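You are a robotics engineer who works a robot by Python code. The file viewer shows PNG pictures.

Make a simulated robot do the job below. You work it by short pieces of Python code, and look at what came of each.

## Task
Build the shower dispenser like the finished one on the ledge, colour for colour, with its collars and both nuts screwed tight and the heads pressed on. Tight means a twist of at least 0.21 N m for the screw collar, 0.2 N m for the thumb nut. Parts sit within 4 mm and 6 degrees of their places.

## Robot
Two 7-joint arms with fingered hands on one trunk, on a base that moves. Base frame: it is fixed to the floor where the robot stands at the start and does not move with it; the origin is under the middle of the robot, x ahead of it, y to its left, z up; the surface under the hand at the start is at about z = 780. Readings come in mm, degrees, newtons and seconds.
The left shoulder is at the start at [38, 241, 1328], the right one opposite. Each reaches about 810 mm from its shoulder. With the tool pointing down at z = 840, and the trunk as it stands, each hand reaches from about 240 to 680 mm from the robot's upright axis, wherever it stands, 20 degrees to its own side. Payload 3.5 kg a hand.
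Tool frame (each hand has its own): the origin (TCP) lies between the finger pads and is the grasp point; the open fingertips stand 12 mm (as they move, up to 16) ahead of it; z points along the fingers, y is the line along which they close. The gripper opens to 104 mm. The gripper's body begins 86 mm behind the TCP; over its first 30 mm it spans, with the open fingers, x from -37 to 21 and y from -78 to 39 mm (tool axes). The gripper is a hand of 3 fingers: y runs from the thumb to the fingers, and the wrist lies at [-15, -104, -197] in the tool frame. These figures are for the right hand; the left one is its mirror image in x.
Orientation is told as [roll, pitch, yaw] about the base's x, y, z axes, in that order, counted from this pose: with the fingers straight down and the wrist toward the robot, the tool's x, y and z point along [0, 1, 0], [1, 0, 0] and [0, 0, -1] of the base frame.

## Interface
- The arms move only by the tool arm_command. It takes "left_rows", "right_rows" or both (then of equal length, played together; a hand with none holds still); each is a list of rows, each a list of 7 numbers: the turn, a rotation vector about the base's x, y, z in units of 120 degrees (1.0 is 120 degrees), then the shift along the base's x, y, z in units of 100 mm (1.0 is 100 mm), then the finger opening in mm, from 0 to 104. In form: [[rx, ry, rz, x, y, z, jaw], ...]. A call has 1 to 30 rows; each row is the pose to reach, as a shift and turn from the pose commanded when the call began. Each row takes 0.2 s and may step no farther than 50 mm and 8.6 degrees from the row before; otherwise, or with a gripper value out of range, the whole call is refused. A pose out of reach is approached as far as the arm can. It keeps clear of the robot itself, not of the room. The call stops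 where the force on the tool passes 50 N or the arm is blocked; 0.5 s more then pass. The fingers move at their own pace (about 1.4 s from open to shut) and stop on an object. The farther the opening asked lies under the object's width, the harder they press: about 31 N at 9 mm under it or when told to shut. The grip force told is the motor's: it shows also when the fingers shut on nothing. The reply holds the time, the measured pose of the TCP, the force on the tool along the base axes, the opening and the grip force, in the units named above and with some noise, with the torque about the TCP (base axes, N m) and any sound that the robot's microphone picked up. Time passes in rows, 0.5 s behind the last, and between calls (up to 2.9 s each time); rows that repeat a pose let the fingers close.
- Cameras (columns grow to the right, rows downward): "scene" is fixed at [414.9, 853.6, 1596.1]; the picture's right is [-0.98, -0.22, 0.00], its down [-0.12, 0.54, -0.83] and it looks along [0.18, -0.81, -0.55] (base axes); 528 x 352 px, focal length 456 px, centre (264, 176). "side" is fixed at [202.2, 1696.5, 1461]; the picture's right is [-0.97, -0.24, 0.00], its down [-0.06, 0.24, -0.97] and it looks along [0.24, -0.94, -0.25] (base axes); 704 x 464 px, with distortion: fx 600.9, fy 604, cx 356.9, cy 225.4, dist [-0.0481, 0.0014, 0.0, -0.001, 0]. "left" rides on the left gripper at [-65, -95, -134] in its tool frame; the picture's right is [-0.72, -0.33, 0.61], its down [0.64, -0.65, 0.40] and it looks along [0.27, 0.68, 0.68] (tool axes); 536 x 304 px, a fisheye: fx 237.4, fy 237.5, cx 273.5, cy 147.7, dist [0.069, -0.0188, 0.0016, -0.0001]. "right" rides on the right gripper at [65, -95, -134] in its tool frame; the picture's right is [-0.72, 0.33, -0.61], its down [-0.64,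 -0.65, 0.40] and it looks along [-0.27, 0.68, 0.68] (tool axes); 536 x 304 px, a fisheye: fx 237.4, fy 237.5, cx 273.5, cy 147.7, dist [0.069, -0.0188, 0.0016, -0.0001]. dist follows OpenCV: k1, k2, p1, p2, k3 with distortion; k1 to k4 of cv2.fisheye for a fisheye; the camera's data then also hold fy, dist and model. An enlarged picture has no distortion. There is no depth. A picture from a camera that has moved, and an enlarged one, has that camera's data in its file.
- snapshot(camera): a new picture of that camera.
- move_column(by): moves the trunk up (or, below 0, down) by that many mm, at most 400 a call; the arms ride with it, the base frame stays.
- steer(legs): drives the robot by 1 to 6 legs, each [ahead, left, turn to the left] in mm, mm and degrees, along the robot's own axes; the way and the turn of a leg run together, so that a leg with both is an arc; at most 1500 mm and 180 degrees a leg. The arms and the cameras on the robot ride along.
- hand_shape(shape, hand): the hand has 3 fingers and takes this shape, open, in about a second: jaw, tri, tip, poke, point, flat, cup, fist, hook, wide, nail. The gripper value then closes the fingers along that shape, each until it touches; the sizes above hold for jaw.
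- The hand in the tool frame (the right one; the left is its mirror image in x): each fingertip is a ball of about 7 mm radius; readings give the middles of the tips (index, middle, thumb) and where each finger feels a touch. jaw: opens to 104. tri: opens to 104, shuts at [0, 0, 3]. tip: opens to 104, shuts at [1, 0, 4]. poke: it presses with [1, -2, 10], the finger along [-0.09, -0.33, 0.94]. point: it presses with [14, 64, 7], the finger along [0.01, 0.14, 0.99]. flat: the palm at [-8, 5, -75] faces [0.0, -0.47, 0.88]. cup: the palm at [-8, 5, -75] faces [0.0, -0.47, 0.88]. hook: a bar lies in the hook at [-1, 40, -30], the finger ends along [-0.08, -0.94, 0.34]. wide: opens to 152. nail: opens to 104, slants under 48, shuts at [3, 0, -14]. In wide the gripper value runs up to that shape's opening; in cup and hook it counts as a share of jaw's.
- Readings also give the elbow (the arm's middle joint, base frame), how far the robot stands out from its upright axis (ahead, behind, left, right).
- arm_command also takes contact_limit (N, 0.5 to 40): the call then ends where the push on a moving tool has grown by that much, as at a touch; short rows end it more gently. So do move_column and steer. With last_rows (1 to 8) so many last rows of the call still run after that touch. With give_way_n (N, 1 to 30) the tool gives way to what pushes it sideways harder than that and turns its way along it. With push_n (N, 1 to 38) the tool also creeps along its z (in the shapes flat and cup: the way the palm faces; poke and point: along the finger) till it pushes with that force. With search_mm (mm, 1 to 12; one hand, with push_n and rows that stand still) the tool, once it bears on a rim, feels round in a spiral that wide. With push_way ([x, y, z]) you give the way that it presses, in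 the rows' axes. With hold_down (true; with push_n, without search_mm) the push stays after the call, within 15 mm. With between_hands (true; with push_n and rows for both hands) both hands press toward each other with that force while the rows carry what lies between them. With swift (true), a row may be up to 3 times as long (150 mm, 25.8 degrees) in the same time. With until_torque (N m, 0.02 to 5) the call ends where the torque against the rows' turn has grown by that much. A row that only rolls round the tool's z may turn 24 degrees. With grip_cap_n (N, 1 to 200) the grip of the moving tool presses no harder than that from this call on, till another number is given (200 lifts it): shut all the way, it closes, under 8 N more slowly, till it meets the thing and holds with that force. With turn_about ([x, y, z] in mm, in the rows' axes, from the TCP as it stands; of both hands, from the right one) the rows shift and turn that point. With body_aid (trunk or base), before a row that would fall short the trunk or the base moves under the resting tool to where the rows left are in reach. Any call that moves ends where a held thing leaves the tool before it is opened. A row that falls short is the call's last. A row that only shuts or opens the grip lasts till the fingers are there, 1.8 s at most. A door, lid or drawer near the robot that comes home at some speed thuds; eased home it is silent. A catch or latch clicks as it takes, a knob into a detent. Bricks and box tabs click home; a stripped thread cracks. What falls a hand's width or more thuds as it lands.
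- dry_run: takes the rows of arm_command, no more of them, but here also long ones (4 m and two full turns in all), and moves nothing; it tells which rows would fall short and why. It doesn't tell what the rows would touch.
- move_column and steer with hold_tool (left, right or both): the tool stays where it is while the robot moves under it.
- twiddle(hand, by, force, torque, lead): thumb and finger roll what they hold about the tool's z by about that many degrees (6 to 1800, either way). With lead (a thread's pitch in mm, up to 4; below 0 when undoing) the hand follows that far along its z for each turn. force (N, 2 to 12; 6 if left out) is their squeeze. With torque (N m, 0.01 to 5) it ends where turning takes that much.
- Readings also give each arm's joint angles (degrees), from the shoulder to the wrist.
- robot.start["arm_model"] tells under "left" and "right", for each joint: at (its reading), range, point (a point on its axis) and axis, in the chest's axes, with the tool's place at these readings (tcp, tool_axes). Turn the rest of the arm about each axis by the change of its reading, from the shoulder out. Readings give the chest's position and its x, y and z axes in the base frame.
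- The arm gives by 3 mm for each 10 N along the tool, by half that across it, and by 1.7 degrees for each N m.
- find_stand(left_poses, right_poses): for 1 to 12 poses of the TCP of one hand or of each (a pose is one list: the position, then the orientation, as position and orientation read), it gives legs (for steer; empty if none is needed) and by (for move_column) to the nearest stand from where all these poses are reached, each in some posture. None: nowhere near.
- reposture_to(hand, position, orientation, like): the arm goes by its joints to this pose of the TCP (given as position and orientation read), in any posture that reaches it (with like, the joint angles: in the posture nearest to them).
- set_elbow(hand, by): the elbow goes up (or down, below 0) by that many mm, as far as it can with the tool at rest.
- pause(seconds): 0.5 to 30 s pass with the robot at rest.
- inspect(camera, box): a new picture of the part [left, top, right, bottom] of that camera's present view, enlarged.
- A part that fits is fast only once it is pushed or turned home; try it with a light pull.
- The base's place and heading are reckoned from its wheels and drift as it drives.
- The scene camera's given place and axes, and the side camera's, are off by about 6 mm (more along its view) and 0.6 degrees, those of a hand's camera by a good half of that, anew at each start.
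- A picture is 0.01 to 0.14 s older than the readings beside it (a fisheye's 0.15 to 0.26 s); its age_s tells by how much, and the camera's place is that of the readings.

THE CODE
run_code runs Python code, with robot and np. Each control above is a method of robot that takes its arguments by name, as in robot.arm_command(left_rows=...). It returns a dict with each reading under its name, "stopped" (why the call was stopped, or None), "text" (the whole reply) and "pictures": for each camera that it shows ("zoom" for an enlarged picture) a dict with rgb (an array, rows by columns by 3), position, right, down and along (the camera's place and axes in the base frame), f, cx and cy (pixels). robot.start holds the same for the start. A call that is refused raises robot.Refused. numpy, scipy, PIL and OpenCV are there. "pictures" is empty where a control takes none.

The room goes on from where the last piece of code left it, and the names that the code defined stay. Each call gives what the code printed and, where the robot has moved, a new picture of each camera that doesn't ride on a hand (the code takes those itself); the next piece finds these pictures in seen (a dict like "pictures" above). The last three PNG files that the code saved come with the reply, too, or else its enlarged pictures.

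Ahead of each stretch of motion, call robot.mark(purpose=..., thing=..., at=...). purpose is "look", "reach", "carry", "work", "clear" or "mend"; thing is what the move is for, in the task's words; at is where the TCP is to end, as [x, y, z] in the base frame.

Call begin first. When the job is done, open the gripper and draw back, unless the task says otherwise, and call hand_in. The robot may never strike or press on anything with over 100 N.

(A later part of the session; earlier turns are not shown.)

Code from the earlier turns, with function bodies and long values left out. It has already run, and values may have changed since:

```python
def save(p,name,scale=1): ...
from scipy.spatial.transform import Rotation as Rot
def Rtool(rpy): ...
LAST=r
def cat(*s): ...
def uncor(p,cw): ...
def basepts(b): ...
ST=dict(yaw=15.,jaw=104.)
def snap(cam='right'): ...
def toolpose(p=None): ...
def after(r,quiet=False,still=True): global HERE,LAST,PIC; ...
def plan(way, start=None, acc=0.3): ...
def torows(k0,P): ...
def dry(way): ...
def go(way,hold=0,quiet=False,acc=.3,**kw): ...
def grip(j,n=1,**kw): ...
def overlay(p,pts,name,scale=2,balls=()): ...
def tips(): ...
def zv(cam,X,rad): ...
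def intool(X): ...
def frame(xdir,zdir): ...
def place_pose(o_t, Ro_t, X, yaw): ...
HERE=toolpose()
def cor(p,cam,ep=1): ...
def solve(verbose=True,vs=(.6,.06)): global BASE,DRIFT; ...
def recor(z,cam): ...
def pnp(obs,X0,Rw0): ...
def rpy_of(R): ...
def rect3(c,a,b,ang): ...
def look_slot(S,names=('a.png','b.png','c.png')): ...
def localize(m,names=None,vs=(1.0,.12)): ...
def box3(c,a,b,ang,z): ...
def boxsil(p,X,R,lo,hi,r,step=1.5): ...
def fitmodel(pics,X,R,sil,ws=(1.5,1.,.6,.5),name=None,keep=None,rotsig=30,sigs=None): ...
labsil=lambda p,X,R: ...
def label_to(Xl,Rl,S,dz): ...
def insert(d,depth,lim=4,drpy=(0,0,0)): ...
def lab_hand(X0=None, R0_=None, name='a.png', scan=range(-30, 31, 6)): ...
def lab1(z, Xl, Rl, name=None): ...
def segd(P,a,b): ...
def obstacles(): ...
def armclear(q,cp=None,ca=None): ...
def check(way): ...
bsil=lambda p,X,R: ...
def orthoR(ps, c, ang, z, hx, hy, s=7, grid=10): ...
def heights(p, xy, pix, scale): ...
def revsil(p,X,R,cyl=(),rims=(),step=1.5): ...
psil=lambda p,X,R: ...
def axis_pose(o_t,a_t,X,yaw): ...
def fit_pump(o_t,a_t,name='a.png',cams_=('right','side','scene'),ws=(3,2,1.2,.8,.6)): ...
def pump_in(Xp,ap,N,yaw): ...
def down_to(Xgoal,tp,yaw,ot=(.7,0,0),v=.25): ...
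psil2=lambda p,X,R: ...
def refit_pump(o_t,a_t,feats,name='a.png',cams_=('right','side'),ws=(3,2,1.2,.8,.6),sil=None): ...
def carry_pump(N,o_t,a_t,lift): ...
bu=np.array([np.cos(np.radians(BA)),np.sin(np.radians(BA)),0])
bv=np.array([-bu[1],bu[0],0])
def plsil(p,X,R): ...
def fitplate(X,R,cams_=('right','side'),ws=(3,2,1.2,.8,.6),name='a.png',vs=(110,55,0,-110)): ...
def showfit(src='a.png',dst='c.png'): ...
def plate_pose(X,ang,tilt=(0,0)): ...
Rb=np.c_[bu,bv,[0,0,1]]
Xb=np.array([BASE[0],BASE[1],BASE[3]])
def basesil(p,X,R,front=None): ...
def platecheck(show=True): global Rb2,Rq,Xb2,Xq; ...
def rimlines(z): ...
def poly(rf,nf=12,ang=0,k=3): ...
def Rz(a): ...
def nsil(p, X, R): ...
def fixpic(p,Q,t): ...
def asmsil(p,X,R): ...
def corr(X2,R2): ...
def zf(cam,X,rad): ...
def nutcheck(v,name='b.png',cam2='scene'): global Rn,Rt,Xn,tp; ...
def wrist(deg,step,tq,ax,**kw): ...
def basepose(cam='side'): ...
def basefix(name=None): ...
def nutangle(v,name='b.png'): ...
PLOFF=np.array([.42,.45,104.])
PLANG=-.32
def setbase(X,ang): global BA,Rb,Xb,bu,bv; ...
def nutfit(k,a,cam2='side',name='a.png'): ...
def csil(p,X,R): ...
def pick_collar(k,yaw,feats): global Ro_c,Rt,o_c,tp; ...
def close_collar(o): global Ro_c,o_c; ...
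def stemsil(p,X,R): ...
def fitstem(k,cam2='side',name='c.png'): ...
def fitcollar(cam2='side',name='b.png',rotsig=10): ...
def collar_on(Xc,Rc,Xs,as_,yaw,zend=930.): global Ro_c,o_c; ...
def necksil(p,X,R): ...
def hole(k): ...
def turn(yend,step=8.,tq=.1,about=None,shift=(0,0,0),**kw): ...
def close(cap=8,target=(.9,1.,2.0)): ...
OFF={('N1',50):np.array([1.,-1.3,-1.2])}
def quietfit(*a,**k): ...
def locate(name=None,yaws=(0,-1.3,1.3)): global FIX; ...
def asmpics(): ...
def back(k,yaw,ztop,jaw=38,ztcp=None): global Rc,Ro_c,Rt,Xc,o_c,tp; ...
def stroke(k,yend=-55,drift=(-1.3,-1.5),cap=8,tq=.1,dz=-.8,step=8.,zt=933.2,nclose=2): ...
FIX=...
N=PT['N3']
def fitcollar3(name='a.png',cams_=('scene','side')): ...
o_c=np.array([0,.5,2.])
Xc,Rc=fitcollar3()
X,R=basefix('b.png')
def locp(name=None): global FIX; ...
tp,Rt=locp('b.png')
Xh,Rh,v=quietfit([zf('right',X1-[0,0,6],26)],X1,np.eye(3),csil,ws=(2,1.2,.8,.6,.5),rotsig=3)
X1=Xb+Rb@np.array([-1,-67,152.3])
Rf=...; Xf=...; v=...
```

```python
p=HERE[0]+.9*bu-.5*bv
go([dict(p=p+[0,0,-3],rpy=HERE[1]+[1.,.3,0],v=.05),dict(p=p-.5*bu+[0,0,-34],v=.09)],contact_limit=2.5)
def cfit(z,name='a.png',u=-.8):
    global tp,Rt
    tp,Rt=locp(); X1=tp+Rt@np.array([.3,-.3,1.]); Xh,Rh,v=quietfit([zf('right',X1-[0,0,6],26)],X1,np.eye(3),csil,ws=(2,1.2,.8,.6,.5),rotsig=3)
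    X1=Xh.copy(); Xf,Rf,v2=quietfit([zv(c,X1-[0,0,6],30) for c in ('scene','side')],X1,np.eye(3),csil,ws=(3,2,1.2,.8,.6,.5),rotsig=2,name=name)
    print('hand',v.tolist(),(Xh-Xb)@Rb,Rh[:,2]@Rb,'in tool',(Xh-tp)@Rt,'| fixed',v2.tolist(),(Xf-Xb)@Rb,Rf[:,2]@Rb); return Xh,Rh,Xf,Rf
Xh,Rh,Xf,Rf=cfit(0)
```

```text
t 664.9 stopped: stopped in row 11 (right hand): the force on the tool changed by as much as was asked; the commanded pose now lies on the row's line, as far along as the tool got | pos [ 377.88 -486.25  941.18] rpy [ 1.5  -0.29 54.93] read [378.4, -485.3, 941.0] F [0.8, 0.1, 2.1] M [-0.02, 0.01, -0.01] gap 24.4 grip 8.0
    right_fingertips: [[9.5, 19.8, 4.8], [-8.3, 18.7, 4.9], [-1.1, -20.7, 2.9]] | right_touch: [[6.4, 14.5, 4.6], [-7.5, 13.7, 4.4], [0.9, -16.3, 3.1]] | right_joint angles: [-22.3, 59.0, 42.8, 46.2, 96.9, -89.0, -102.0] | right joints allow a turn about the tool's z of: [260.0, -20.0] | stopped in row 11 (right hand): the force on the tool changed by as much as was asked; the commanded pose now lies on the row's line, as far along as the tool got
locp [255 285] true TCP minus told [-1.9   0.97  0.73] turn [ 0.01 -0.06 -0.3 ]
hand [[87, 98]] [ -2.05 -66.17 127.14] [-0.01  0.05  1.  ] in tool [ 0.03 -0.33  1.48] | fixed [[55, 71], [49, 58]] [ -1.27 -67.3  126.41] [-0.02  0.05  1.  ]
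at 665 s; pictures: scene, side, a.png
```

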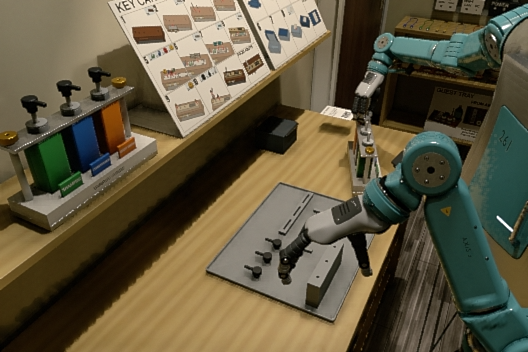

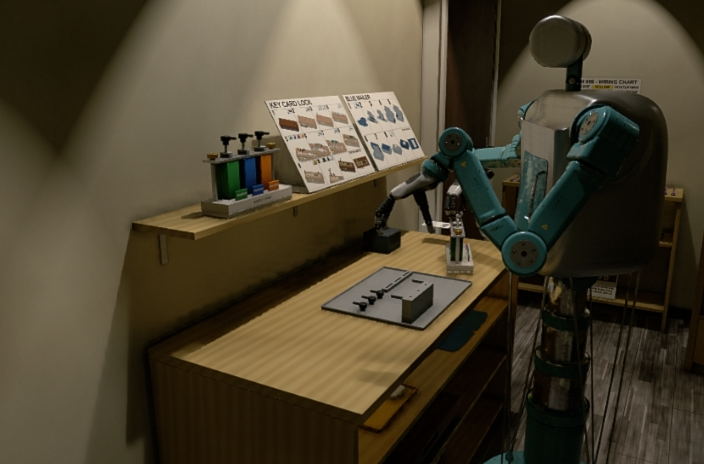

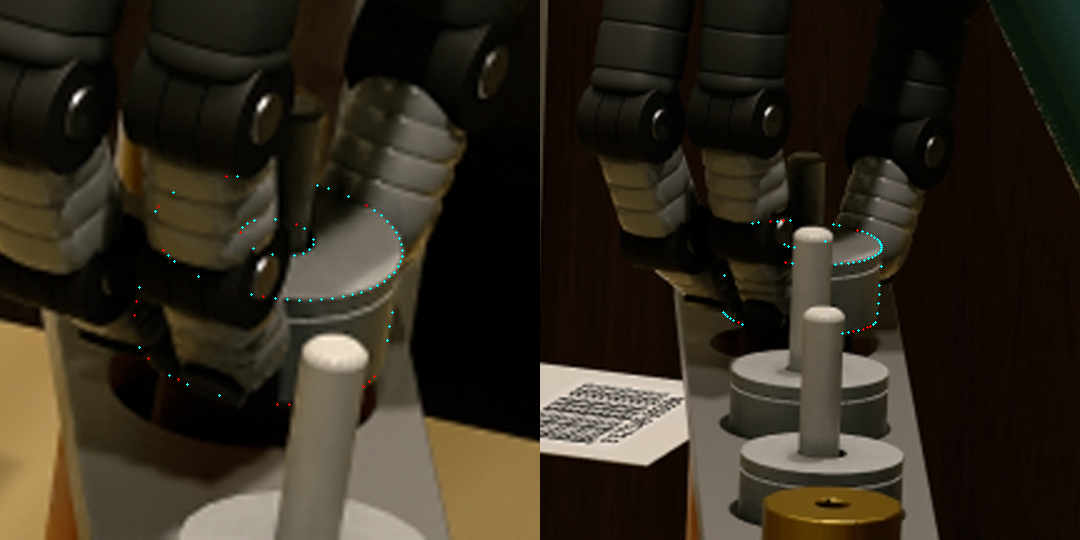

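```python
d=.6*bu-.7*bv+[0,0,1.2]; w=np.cross(Rh[:,2],[0,0,1])*.6*57.3/120
r=robot.arm_command(right_rows=[[*w,*(d/100),0]]*2); after(r,quiet=True)
Xh,Rh,Xf,Rf=cfit(0,'b.png')
r=robot.arm_command(right_rows=[[0]*7]*8,push_n=2.5); after(r)
Xh,Rh,Xf,Rf=cfit(0)
```

```text
locp [285 295] true TCP minus told [-1.62 -0.48 -0.19] turn [-0.15 -0.87 -0.36]
hand [[91, 103]] [ -2.37 -67.4  127.81] [-0.02  0.02  1.  ] in tool [ 0.17 -0.53  1.14] | fixed [[62, 74], [51, 60]] [ -1.4  -68.03 126.62] [-0.  0.  1.]
t 667.3 stopped: None | pos [ 377.91 -486.13  941.97] rpy [ 2.83 -1.57 54.94] read [378.2, -486.5, 941.3] F [-0.2, 0.3, 1.5] M [-0.04, -0.03, -0.02] gap 24.4 grip 7.3
    right_mean force: [0.06, 0.18, 1.6] | right_fingertips: [[9.5, 19.8, 4.8], [-8.3, 18.7, 4.9], [-1.1, -20.7, 2.9]] | right_touch: [[8.4, 14.4, 4.0], [-7.0, 13.7, 3.6], [1.2, -16.3, 2.7]] | right_joint angles: [-18.6, 60.5, 40.1, 41.0, 97.5, -90.9, -104.1] | right joints allow a turn about the tool's z of: [250.0, -10.0]
locp [286 299] true TCP minus told [-2.36  0.26  0.28] turn [ 0.03 -0.96 -0.4 ]
hand [[91, 99]] [ -2.63 -66.57 127.69] [-0.03  0.04  1.  ] in tool [ 0.18 -0.34  1.26] | fixed [[42, 60], [38, 53]] [ -3.75 -67.43 128.16] [0.02 0.12 0.99]
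at 667 s; pictures: scene, side, b.png, a.png
```

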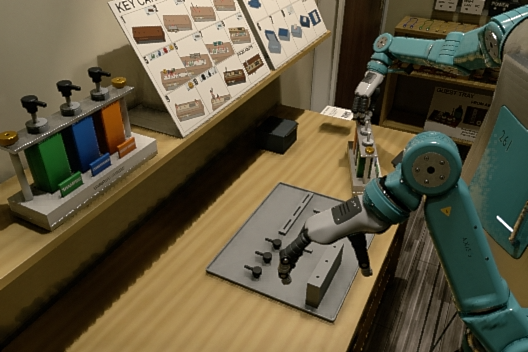

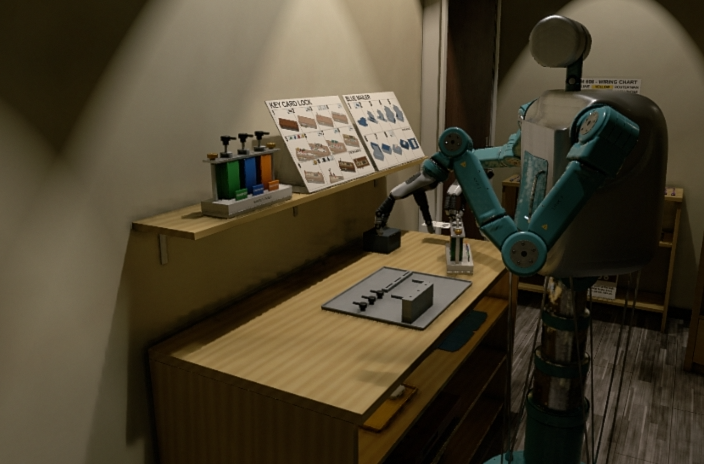

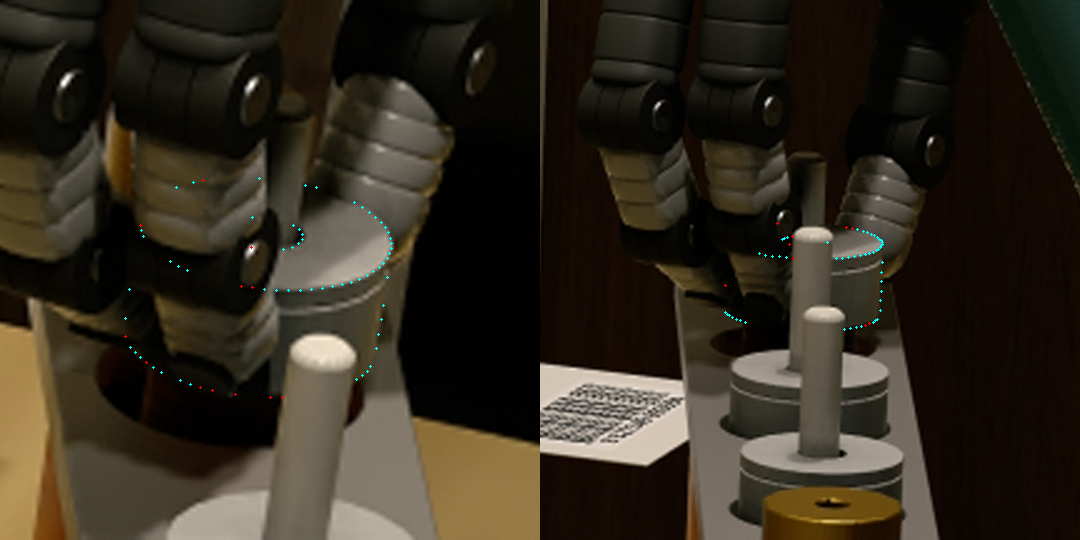

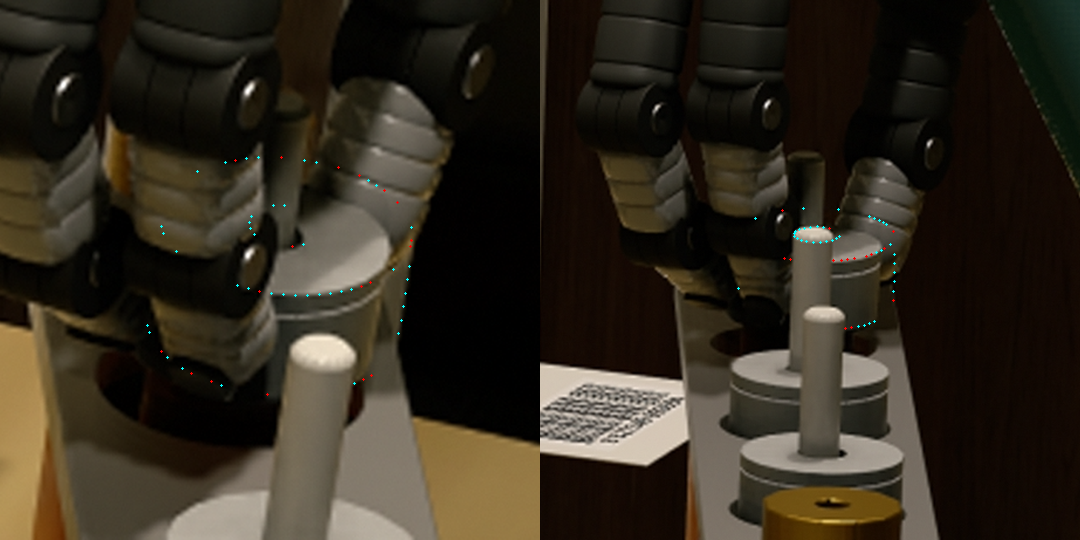

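```python
go([dict(p=HERE[0]+1.2*bu-.3*bv+[0,0,.8],rpy=[1.6,-.6,38],v=.5)],quiet=True,hold=1); print(LAST['right_force'],LAST['right_joint angles'],HERE[1])
Xh,Rh,Xf,Rf=cfit(0,'b.png'); save(zv('scene',N+[0,0,3],24),'a.png',1.5)
```

```text
[-0.2, 1.0, -0.1] [-29.8, 52.3, 51.9, 58.2, 95.0, -80.0, -84.4] [ 1.65 -0.54 38.3 ]
locp [250 281] true TCP minus told [-2.47  0.08  0.72] turn [ 0.   -0.08 -0.43]
hand [[92, 101]] [ -0.62 -67.38 125.92] [0.01 0.02 1.  ] in tool [-0.25 -0.13  1.95] | fixed [[79, 86], [61, 72]] [  0.08 -69.05 125.66] [-0.01  0.02  1.  ]
at 669 s; pictures: scene, side, b.png, a.png
```

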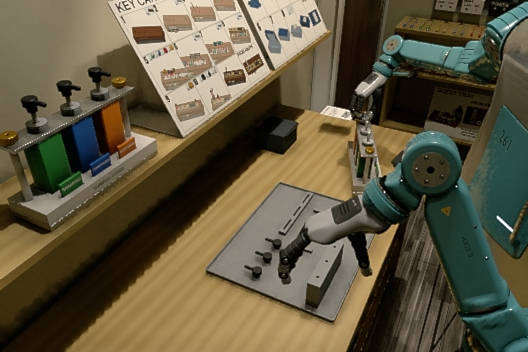

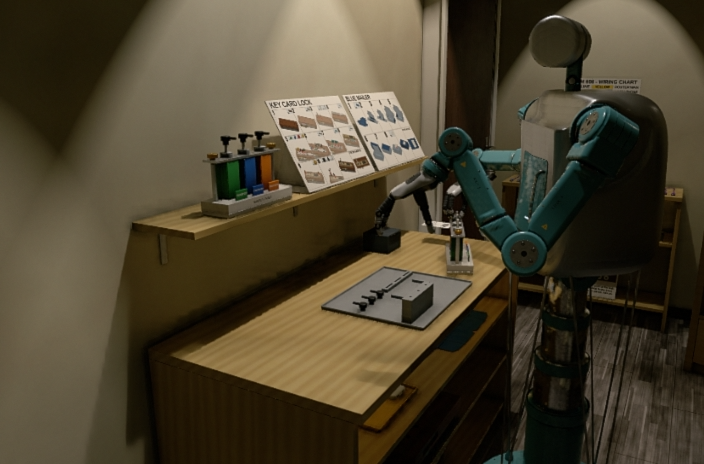

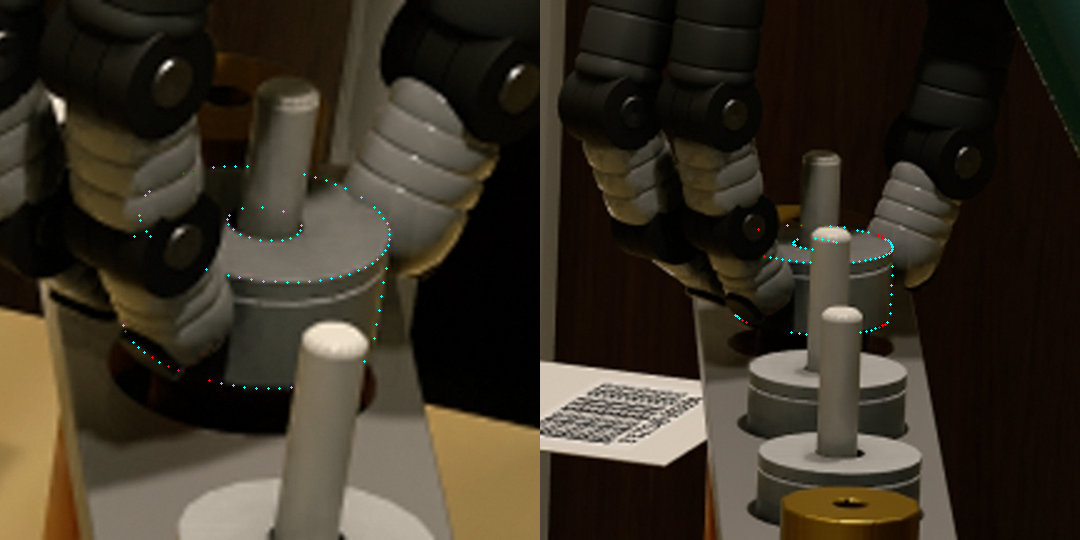

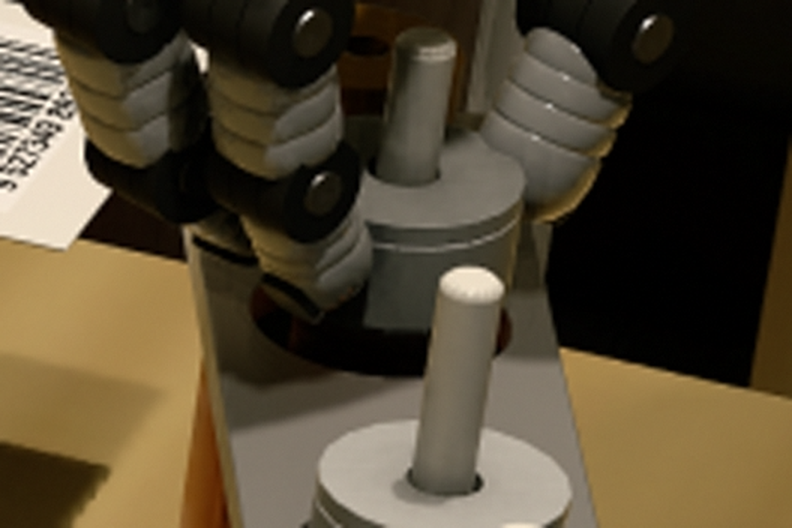

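```python
r=robot.arm_command(right_rows=[[0]*7]*7,push_n=2.5); after(r)
Xh,Rh,Xf,Rf=cfit(0)
```

```text
t 670.5 stopped: None | pos [ 379.1  -487.67  936.26] rpy [ 1.54 -0.67 38.31] read [378.3, -486.7, 936.8] F [-0.7, -1.1, 3.4] M [-0.01, 0.01, 0.02] gap 24.3 grip 7.7
    right_mean force: [-0.34, -0.12, 1.28] | right_fingertips: [[9.5, 19.8, 4.8], [-8.3, 18.7, 4.9], [1.1, -21.4, 2.7]] | right_touch: [[6.6, 14.3, 3.8], [-6.5, 15.0, 4.2], [-1.0, -16.6, 2.8]] | right_joint angles: [-29.0, 52.3, 51.2, 57.2, 94.9, -79.8, -85.3] | right joints allow a turn about the tool's z of: [240.0, -30.0]
locp [286 288] true TCP minus told [-2.03  1.26  0.94] turn [ 0.07 -0.8  -0.34]
hand [[96, 104]] [ -0.4  -67.54 122.03] [-0.01  0.01  1.  ] in tool [-0.52  0.17  1.88] | fixed [[77, 84], [54, 62]] [  0.2  -69.34 121.65] [0.   0.01 1.  ]
at 671 s; pictures: scene, side, a.png
```

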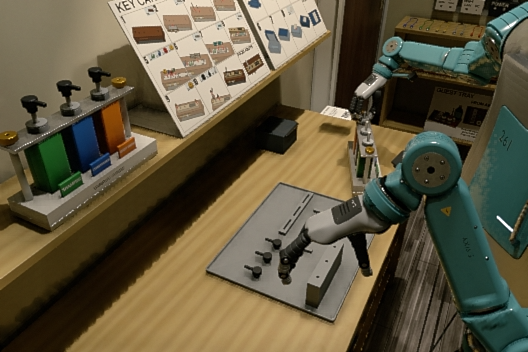

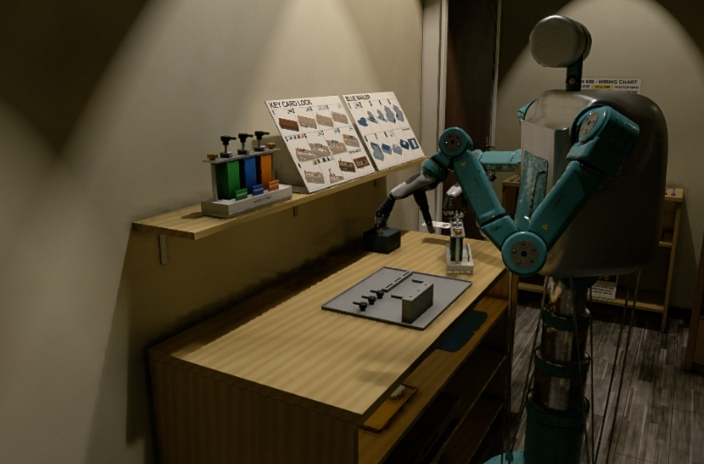

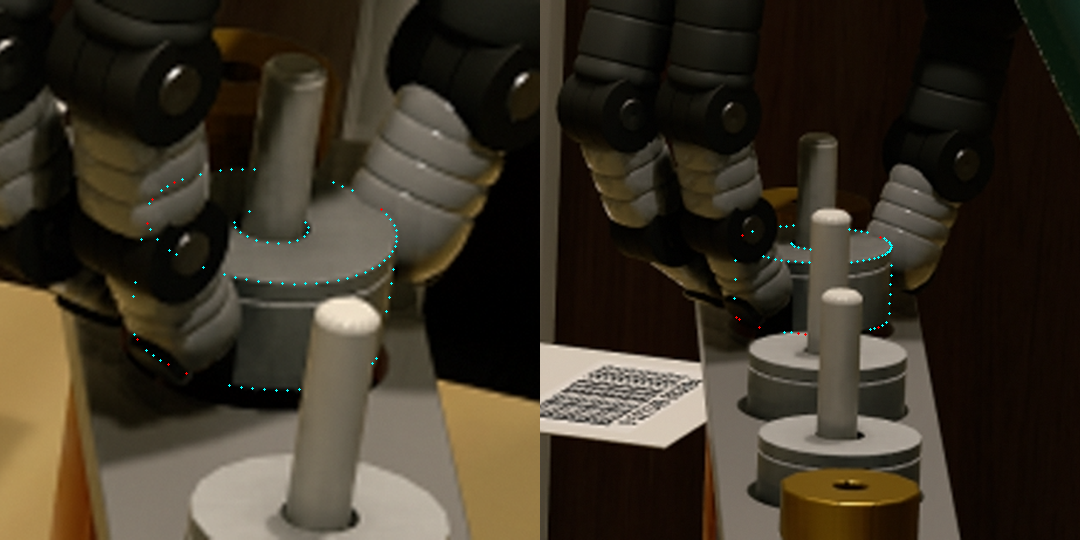

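```python
robot.mark(purpose='work',thing='screw collar',at=[float(N[0]),float(N[1]),934.])
if check([dict(d=[0,0,-1],yaw=-90)]):
    r=turn(-90,about=Rt@np.array([0,0,2.]),shift=-1.8*bu-1.0*bv,push_n=1.5); print(r.get('right_touch'))
    Xh,Rh,Xf,Rf=cfit(0); save(PIC,'b.png',2)
```

```text
19 rows; arm clearance 110, lowest elbow 1076; every row is in reach
turned 128 F [0.8, -0.3, 2.3] Mz 0.0 z 935.7 grip 7.5 tips [[9.1, 19.7, 4.3], [-9.2, 19.2, 4.3], [0.0, -21.7, 2.9]] None
[[8.5, 14.5, 3.6], [-6.6, 14.0, 3.7], [0.5, -16.4, 3.2]]
locp [200 217] true TCP minus told [0.49 2.97 1.03] turn [0.04 0.06 0.71]
hand [[95, 102]] [ -0.33 -67.54 121.49] [-0.01 -0.    1.  ] in tool [-0.41  0.2   1.6 ] | fixed [[51, 57], [56, 62]] [ -0.65 -69.76 120.56] [ 0.   -0.01  1.  ]
at 674 s; pictures: scene, side, a.png, b.png
```

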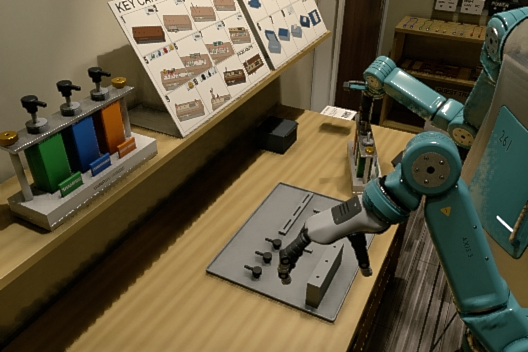

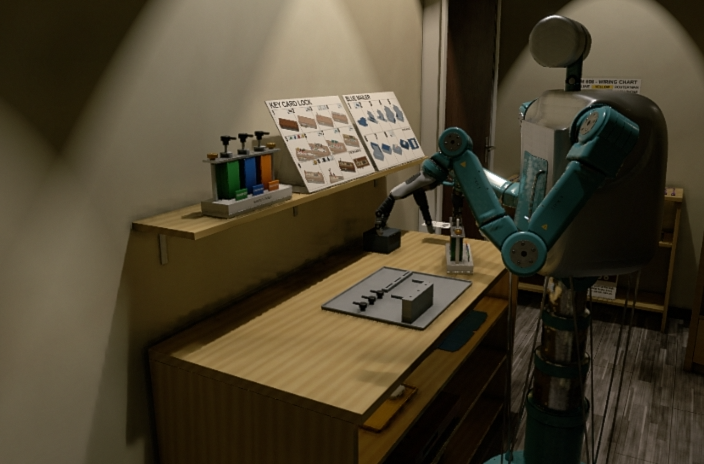

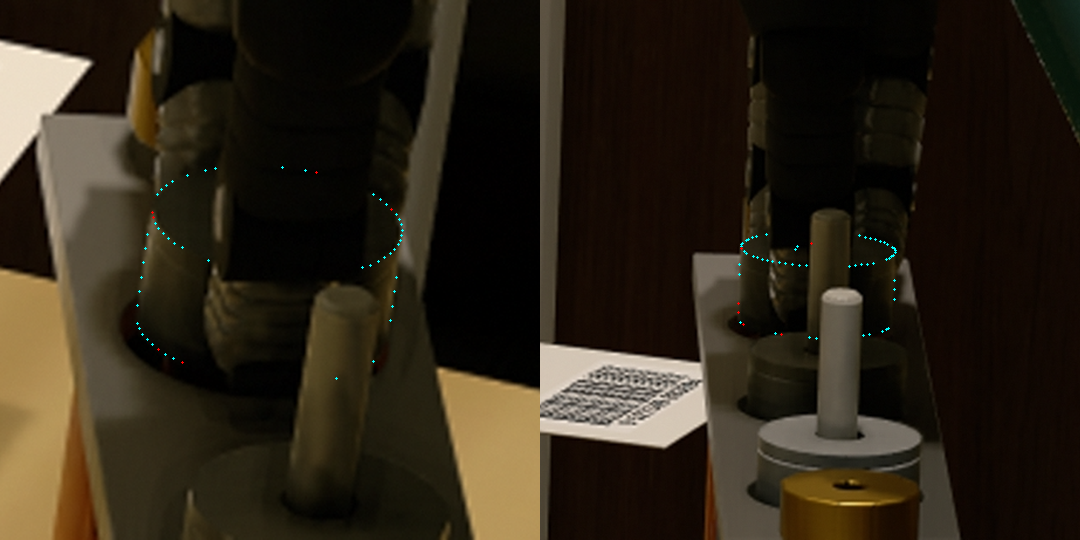

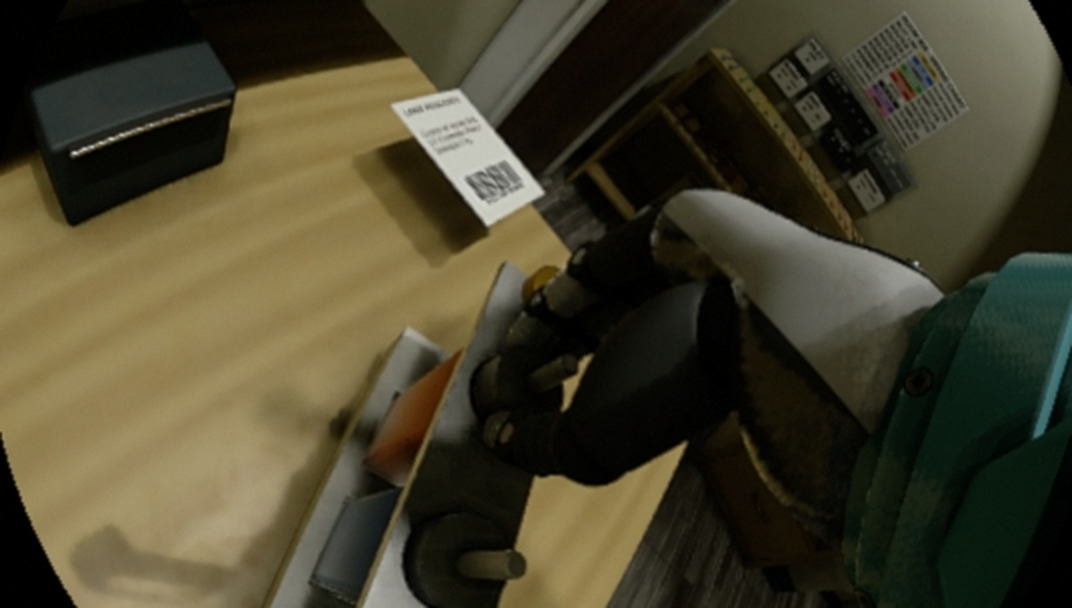

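```python
def back3(yaw,ztop,jaw=37):
    global tp,Rt,Xc,Rc,o_c
    k='N3'; H=hole(k); p=np.array([H[0],H[1],0])-Rtool([0,0,yaw])@np.array([.3,.2,0])+[0,0,max(ztop+2,934.)]+OFF[k]
    y0=HERE[1][2]; pm=(HERE[0]+p)/2
    k0,P=plan([dict(p=HERE[0]+[0,0,7],rpy=[0,0,y0+12],v=1.,r=2),dict(p=pm+[0,0,7],rpy=[0,0,-30],v=1.,r=2),dict(p=p,rpy=[0,0,yaw],v=1.)],acc=.6); P[:,6]=jaw
    r=robot.arm_command(right_rows=[[0,0,0,0,0,0,jaw]]+torows(k0,np.vstack([P,P[-1:]]))); ST['jaw']=jaw; ST['yaw']=yaw; after(r,quiet=True)
    if r['stopped']: print(r['stopped'])
    tp,Rt=locp(); X1=np.array([H[0],H[1],ztop]); pn=[zf('right',X1-[0,0,6],26),zv('scene',X1-[0,0,6],30)]
    Xc,Rc,v=quietfit(pn,X1,np.eye(3),lambda p,X,R: revsil(p,X,R,[(-11,-4,16.1)],[(0,15.95,'all'),(0,4.7,'all')]),ws=(1.5,1.,.8,.6,.5),rotsig=.3,name='b.png')
    OFF[k]=(OFF[k]+HERE[0]-tp)/2; o_c=(Xc-tp)@Rt; print('collar',v.sum(0),(Xc-Xb)@Rb,'z %.2f'%Xc[2],'in tool',o_c)
OFF['N3']=np.array([1.7,-1.,-.7]); z=934.5
for i in range(4):
    back3(42,z)
    if i and z-Xc[2]<-.8: break
    r=stroke('N3',yend=-90,drift=(-1.8,-1.),dz=-.9 if i<3 else -.3,zt=934.); z=Xc[2]-1.1
    if r['stopped']: break
```

```text
locp [251 287] true TCP minus told [-2.12  1.36  0.21] turn [ 0.03 -0.09 -0.25]
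collar [104 127] [ -0.75 -67.91 121.13] z 934.42 in tool [-1.53 -1.05  1.73]
closed F [0.2, 0.8, 0.4] Mz 0.03 grip 4.9 corr [ 1.25 -2.16  0.27] [None, [-7.0, 10.5, 4.5], [1.2, -17.5, 3.4]]
turned 132 F [-0.5, 0.5, 0.1] Mz 0.05 z 936.3 grip 5.7 tips [[9.4, 18.7, 3.9], [-8.9, 16.7, 3.3], [0.7, -23.1, 2.7]] None
[[7.9, 13.3, 3.9], [-6.7, 12.4, 4.1], [2.1, -16.8, 3.1]]
locp [277 289] true TCP minus told [-1.44  1.17 -0.22] turn [ 0.16 -0.98 -0.72]
collar [104 126] [ -1.08 -67.81 120.08] z 933.37 in tool [ 0.02 -1.34 -0.16]
closed F [0.0, 0.1, 1.0] Mz -0.03 grip 5.8 corr [ 0.33 -1.28  2.  ] [[6.2, 13.3, 5.3], [-6.1, 12.3, 4.0], [-0.9, -16.7, 3.3]]
turned 132 F [0.7, 0.5, 0.1] Mz 0.05 z 934.3 grip 8.2 tips [[8.9, 17.9, 4.5], [-8.5, 17.5, 3.3], [0.6, -20.9, 2.9]] None
[[6.0, 13.7, 4.5], [-7.2, 12.8, 3.3], [0.2, -15.5, 2.8]]
locp [255 293] true TCP minus told [-1.97  0.89  0.87] turn [ 0.03 -0.05 -0.39]
collar [110 129] [ -0.79 -67.8  118.99] z 932.28 in tool [ 0.18 -0.78  2.5 ]
closed F [-1.0, -0.1, -0.6] Mz 0.0 grip 4.1 corr [ 0.41 -0.83 -0.51] [[6.7, 13.2, 4.1], [-5.3, 12.9, 4.6], [-0.2, -18.2, 2.8]]
turned 101 F [-0.8, 3.2, 1.8] Mz -0.02 z 933.4 grip 7.9 tips [[8.1, 18.4, 4.8], [-9.9, 16.8, 3.1], [0.6, -21.7, 2.8]] stopped in row 15 (right hand): the torque grew by the amount asked; the commanded pose is now the measured one
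[[7.5, 14.8, 4.6], [-5.4, 12.6, 3.2], [-0.2, -15.7, 2.4]]
at 704 s; pictures: scene, side, b.png
```

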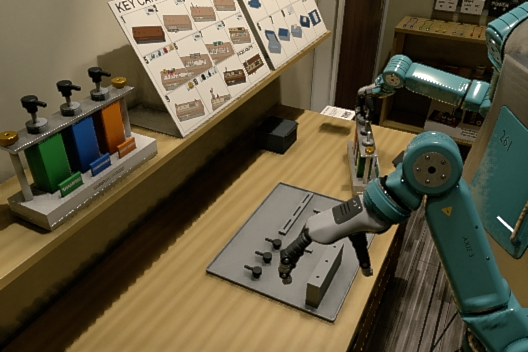

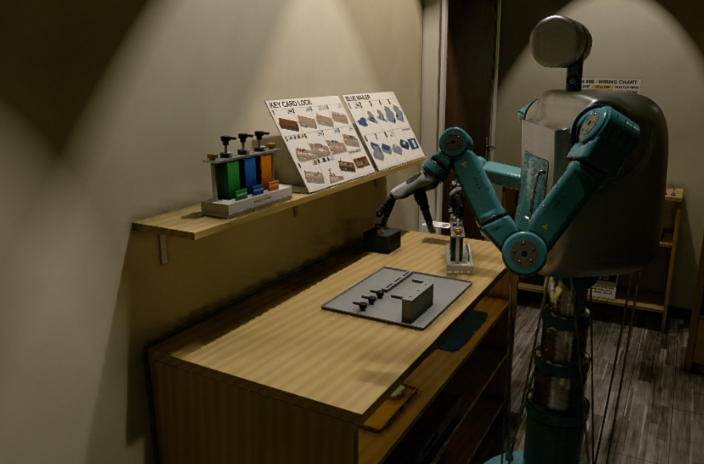

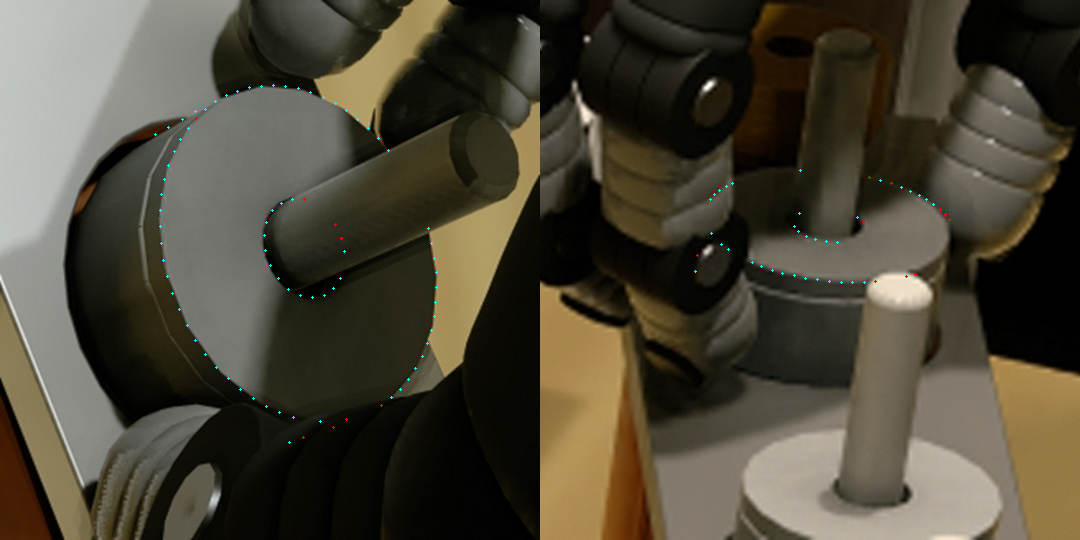

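```python
import inspect as _i
robot.mark(purpose='work',thing='screw collar',at=[float(x) for x in (hole('N3')[0],hole('N3')[1],934.)])
back3(42,931.4)
print(HERE[0],HERE[1],LAST['right_force'],LAST['right_moment'])
```

```text
locp [272 285] true TCP minus told [-1.12  2.25  0.7 ] turn [ 0.04 -0.84 -0.52]
collar [107 127] [ -0.92 -68.03 118.21] z 931.50 in tool [ 0.4  -1.98  4.76]
[ 379.89 -488.46  935.58] [ 0.2   0.08 42.22] [0.1, -0.2, -0.5] [-0.01, 0.03, 0.0]
at 708 s; pictures: scene, side, b.png
```

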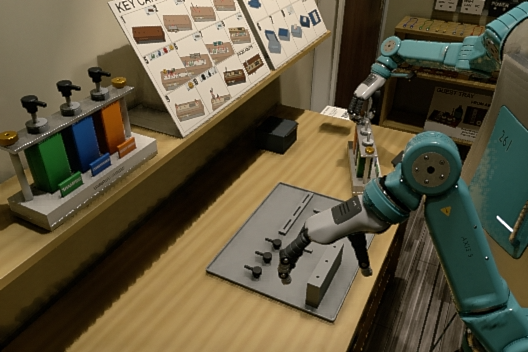

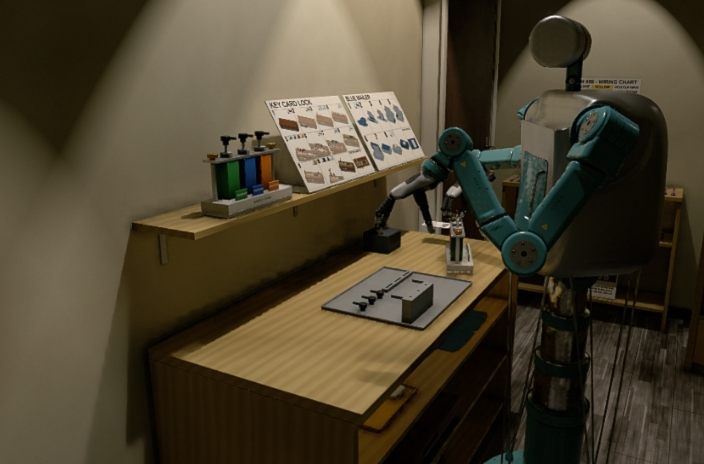

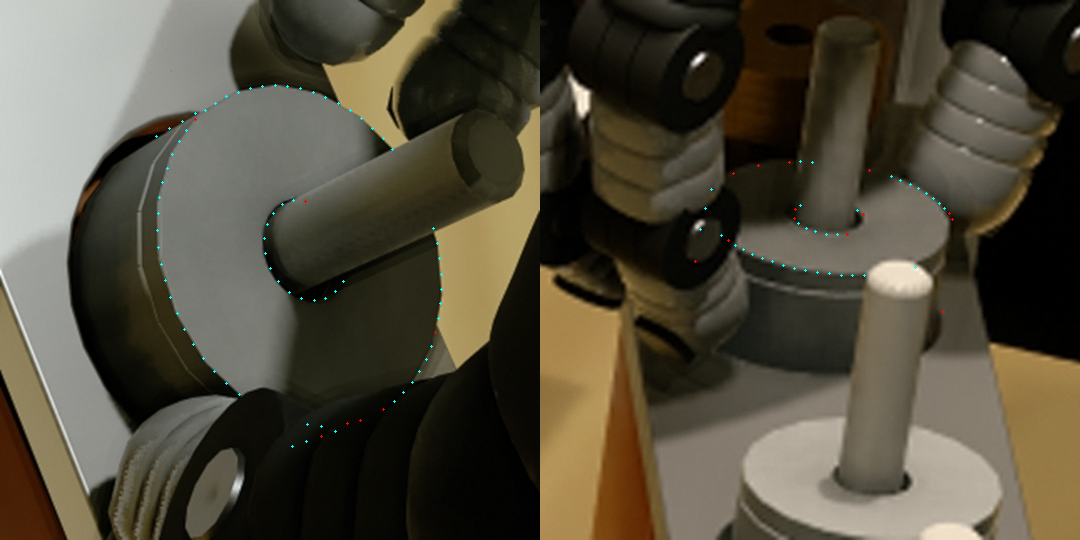

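```python
r=stroke('N3',yend=-48,drift=(-1.0,-.7),dz=-.3,zt=934.2)
print(r['text'][-600:])
```

```text
closed F [0.6, -0.5, 1.3] Mz -0.01 grip 6.5 corr [-0.52 -1.21 -2.  ] [None, [-5.8, 11.7, 3.9], [1.3, -18.1, 3.0]]
turned 90 F [0.0, 0.3, -0.8] Mz 0.07 z 932.1 grip 8.2 tips [[8.8, 18.7, 3.9], [-9.3, 17.8, 4.2], [-1.2, -20.9, 3.0]] None
[[8.0, 13.7, 4.1], [-6.9, 13.8, 4.2], [0.6, -15.6, 3.6]]
pper_force: 8.2
right_shape: tri
right_fingertips: [[8.8, 18.7, 3.9], [-9.3, 17.8, 4.2], [-1.2, -20.9, 3.0]]
right_touch: [[8.0, 13.7, 4.1], [-6.9, 13.8, 4.2], [0.6, -15.6, 3.6]]
right_joint angles: [-38.5, 33.8, 50.4, 101.4, 29.8, -60.5, 37.4]
right_elbow: [33.5, -324.1, 1140.1]
right joints allow a turn about the tool's z of: [160.0, -120.0]
trunk travel left (down, up): [-427.0, 327.0]
robot x, y, heading: [28.7, 117.6, 14.9]
stands out: [525.0, 240.0, 341.0, 734.0]
chest position: [43.1, 121.5, 1332.7]
chest axes: [[0.965, 0.2578, -0.0487], [-0.2581, 0.9661, 0.0], [0.0471, 0.0126, 0.9988]]
at 712 s; pictures: scene, side
```

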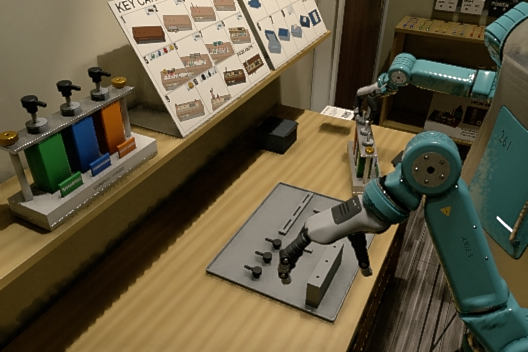

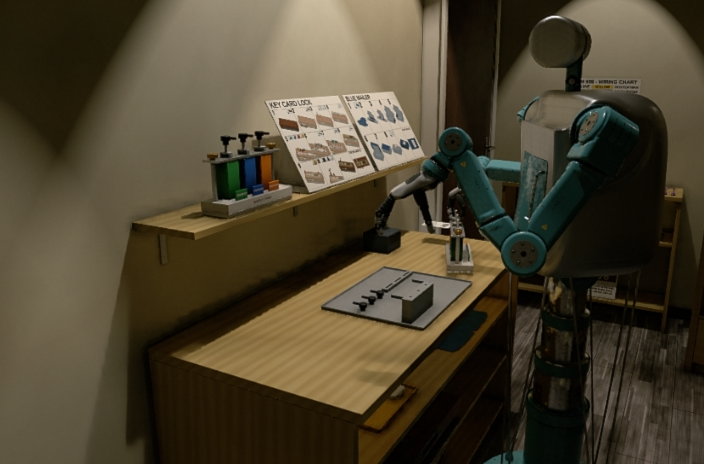

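```python
back3(42,930.8)
print(HERE[0],HERE[1],LAST['right_force'],LAST['right_moment'])
```

```text
locp [281 299] true TCP minus told [-3.06  0.82  0.48] turn [-0.   -0.73 -1.93]
collar [114 134] [ -0.8  -67.56 117.49] z 930.78 in tool [0.01 0.42 3.71]
[ 379.8  -487.83  934.01] [-0.42 -0.24 42.22] [-0.5, 0.8, -0.4] [0.01, 0.0, -0.03]
at 716 s; pictures: scene, side, b.png
```

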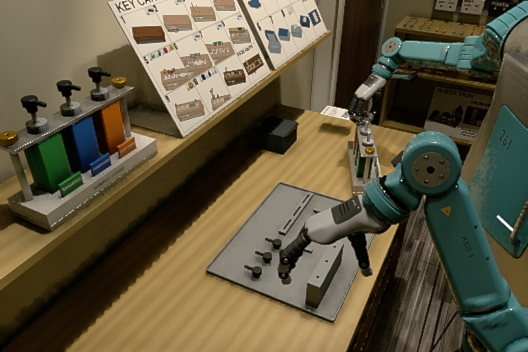

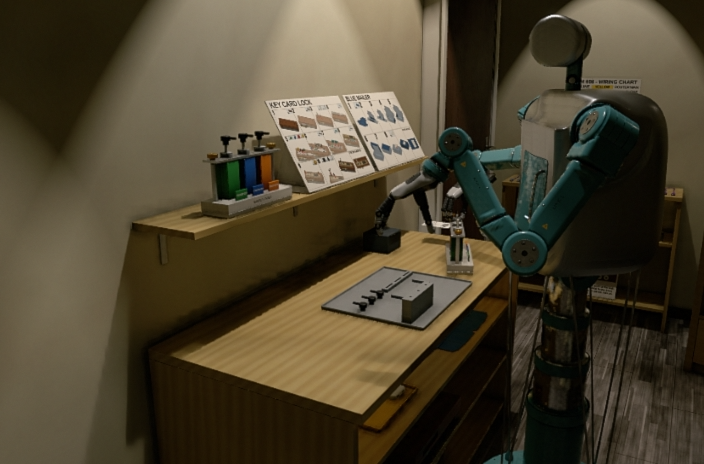

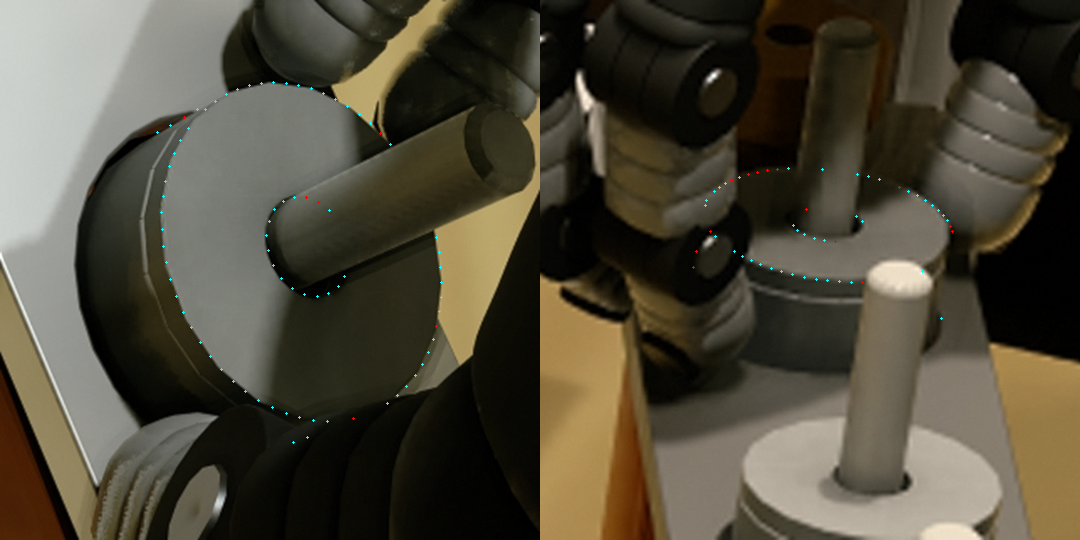

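```python
r=stroke('N3',yend=-50,drift=(-1.0,-.7),dz=0,zt=934.2)
if not r['stopped']:
    back3(42,930.1)
print(HERE[0],HERE[1],LAST['right_force'],LAST['right_moment'])
```

```text
closed F [-0.1, 0.3, -0.1] Mz -0.01 grip 3.6 corr [ 1.47 -0.41 -0.29] [[6.5, 12.5, 4.9], [-5.9, 12.0, 3.5], [2.8, -18.4, 2.5]]
turned 92 F [0.1, -0.3, -1.2] Mz 0.01 z 933.4 grip 8.4 tips [[9.9, 17.6, 4.7], [-8.3, 17.2, 3.8], [-1.8, -21.5, 3.0]] None
[[8.0, 14.1, 4.3], [-6.2, 14.0, 3.8], [1.2, -16.3, 3.4]]
locp [269 281] true TCP minus told [-0.58  1.96  2.24] turn [ 0.01 -0.9  -0.78]
collar [107 127] [ -0.84 -68.01 116.71] z 930.00 in tool [ 0.98 -1.5   3.66]
[ 379.46 -488.91  931.45] [ 0.11 -0.09 42.08] [0.7, -0.2, -0.1] [-0.02, 0.02, 0.03]
at 724 s; pictures: scene, side, b.png
```

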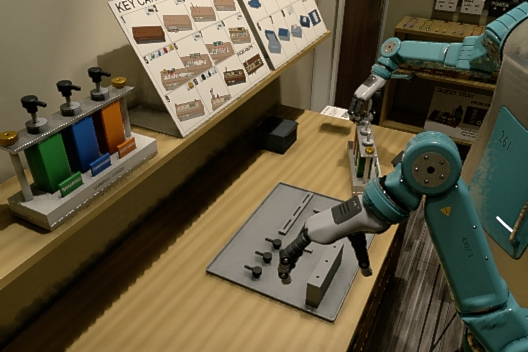

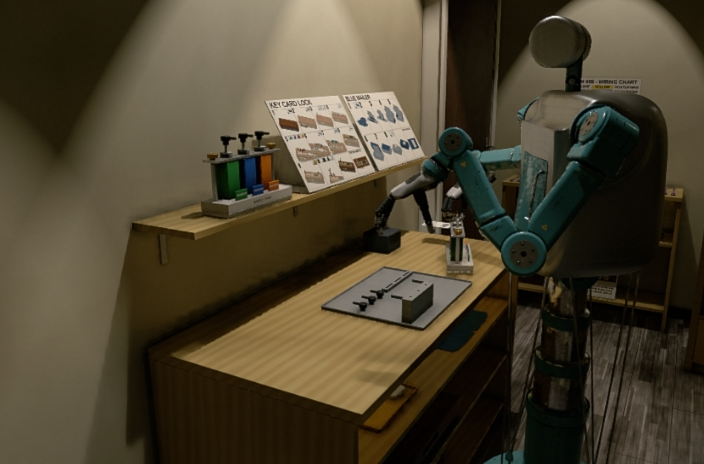

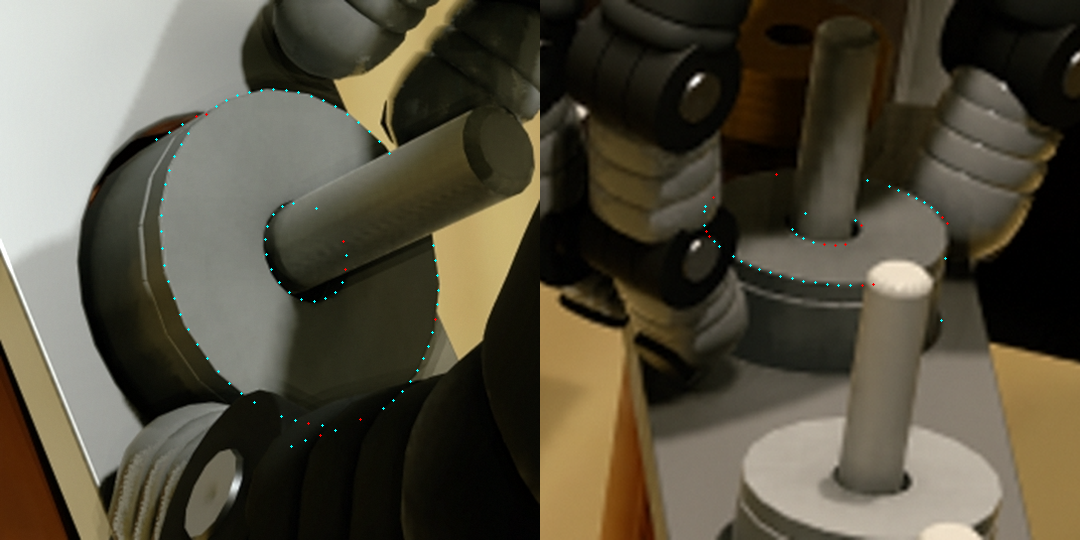

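```python
r=stroke('N3',yend=-48,drift=(-1.0,-.7),dz=0,zt=934.2,cap=26,tq=.27,nclose=4,step=5.)
print([l for l in r['text'].split('\n') if 'sound' in l or 'stop' in l or 'torque' in l or 'heard' in l])
```

```text
closed F [-0.5, -1.5, 0.9] Mz 0.01 grip 18.3 corr [-0.   -0.    0.51] [[7.2, 14.2, 4.1], [-4.6, 12.3, 3.1], [1.3, -15.4, 2.4]]
turned 77 F [-1.5, -0.5, -0.4] Mz 0.25 z 932.5 grip 25.6 tips [[8.7, 19.6, 4.5], [-9.8, 15.5, 2.8], [-1.6, -20.1, 1.4]] stopped in row 16 (right hand): the torque grew by the amount asked; the commanded pose is now the measured one
[[7.0, 15.2, 3.9], [-7.0, 11.3, 5.7], [-0.6, -16.1, 2.2]]
['stopped in row 16 (right hand): the torque grew by the amount asked; the commanded pose is now the measured one']
at 730 s; pictures: scene, side
```

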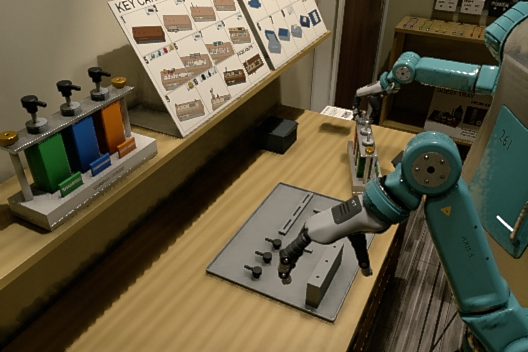

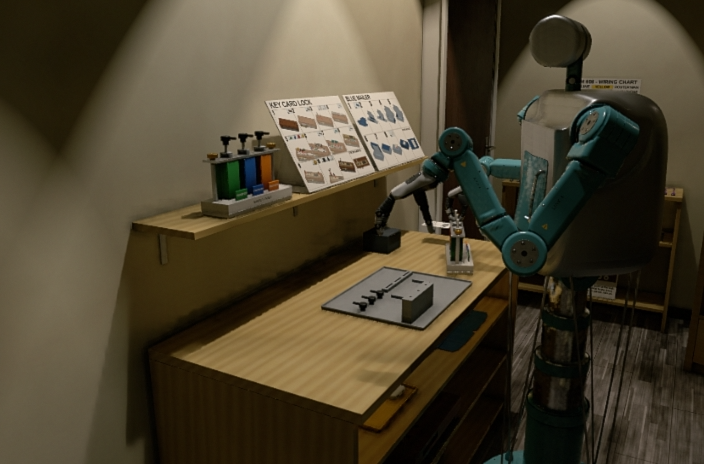

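```python
r=turn(HERE[1][2]-9,step=3.,tq=.06,about=HERE[2]@np.array([.8,.3,2.]),grip_cap_n=30)
print(r['right_moment'],HERE[1])
pn=[zv('right',hole('N3')+[0,0,10],45),zv('scene',hole('N3')+[0,0,10],60)]
save([p['rgb'] if isinstance(p,dict) else p for p in pn],'a.png') if False else None
```

```text
turned 9 F [-3.6, -5.9, -0.2] Mz 0.18 z 933.8 grip 29.9 tips [[8.7, 19.6, 4.5], [-7.7, 14.2, 2.9], [-1.5, -18.8, 1.7]] None
[-0.07, -0.06, 0.18] [ -0.07  -0.29 -44.1 ]
at 731 s; pictures: scene, side, 2813_zoom.png, 2815_zoom.png
```

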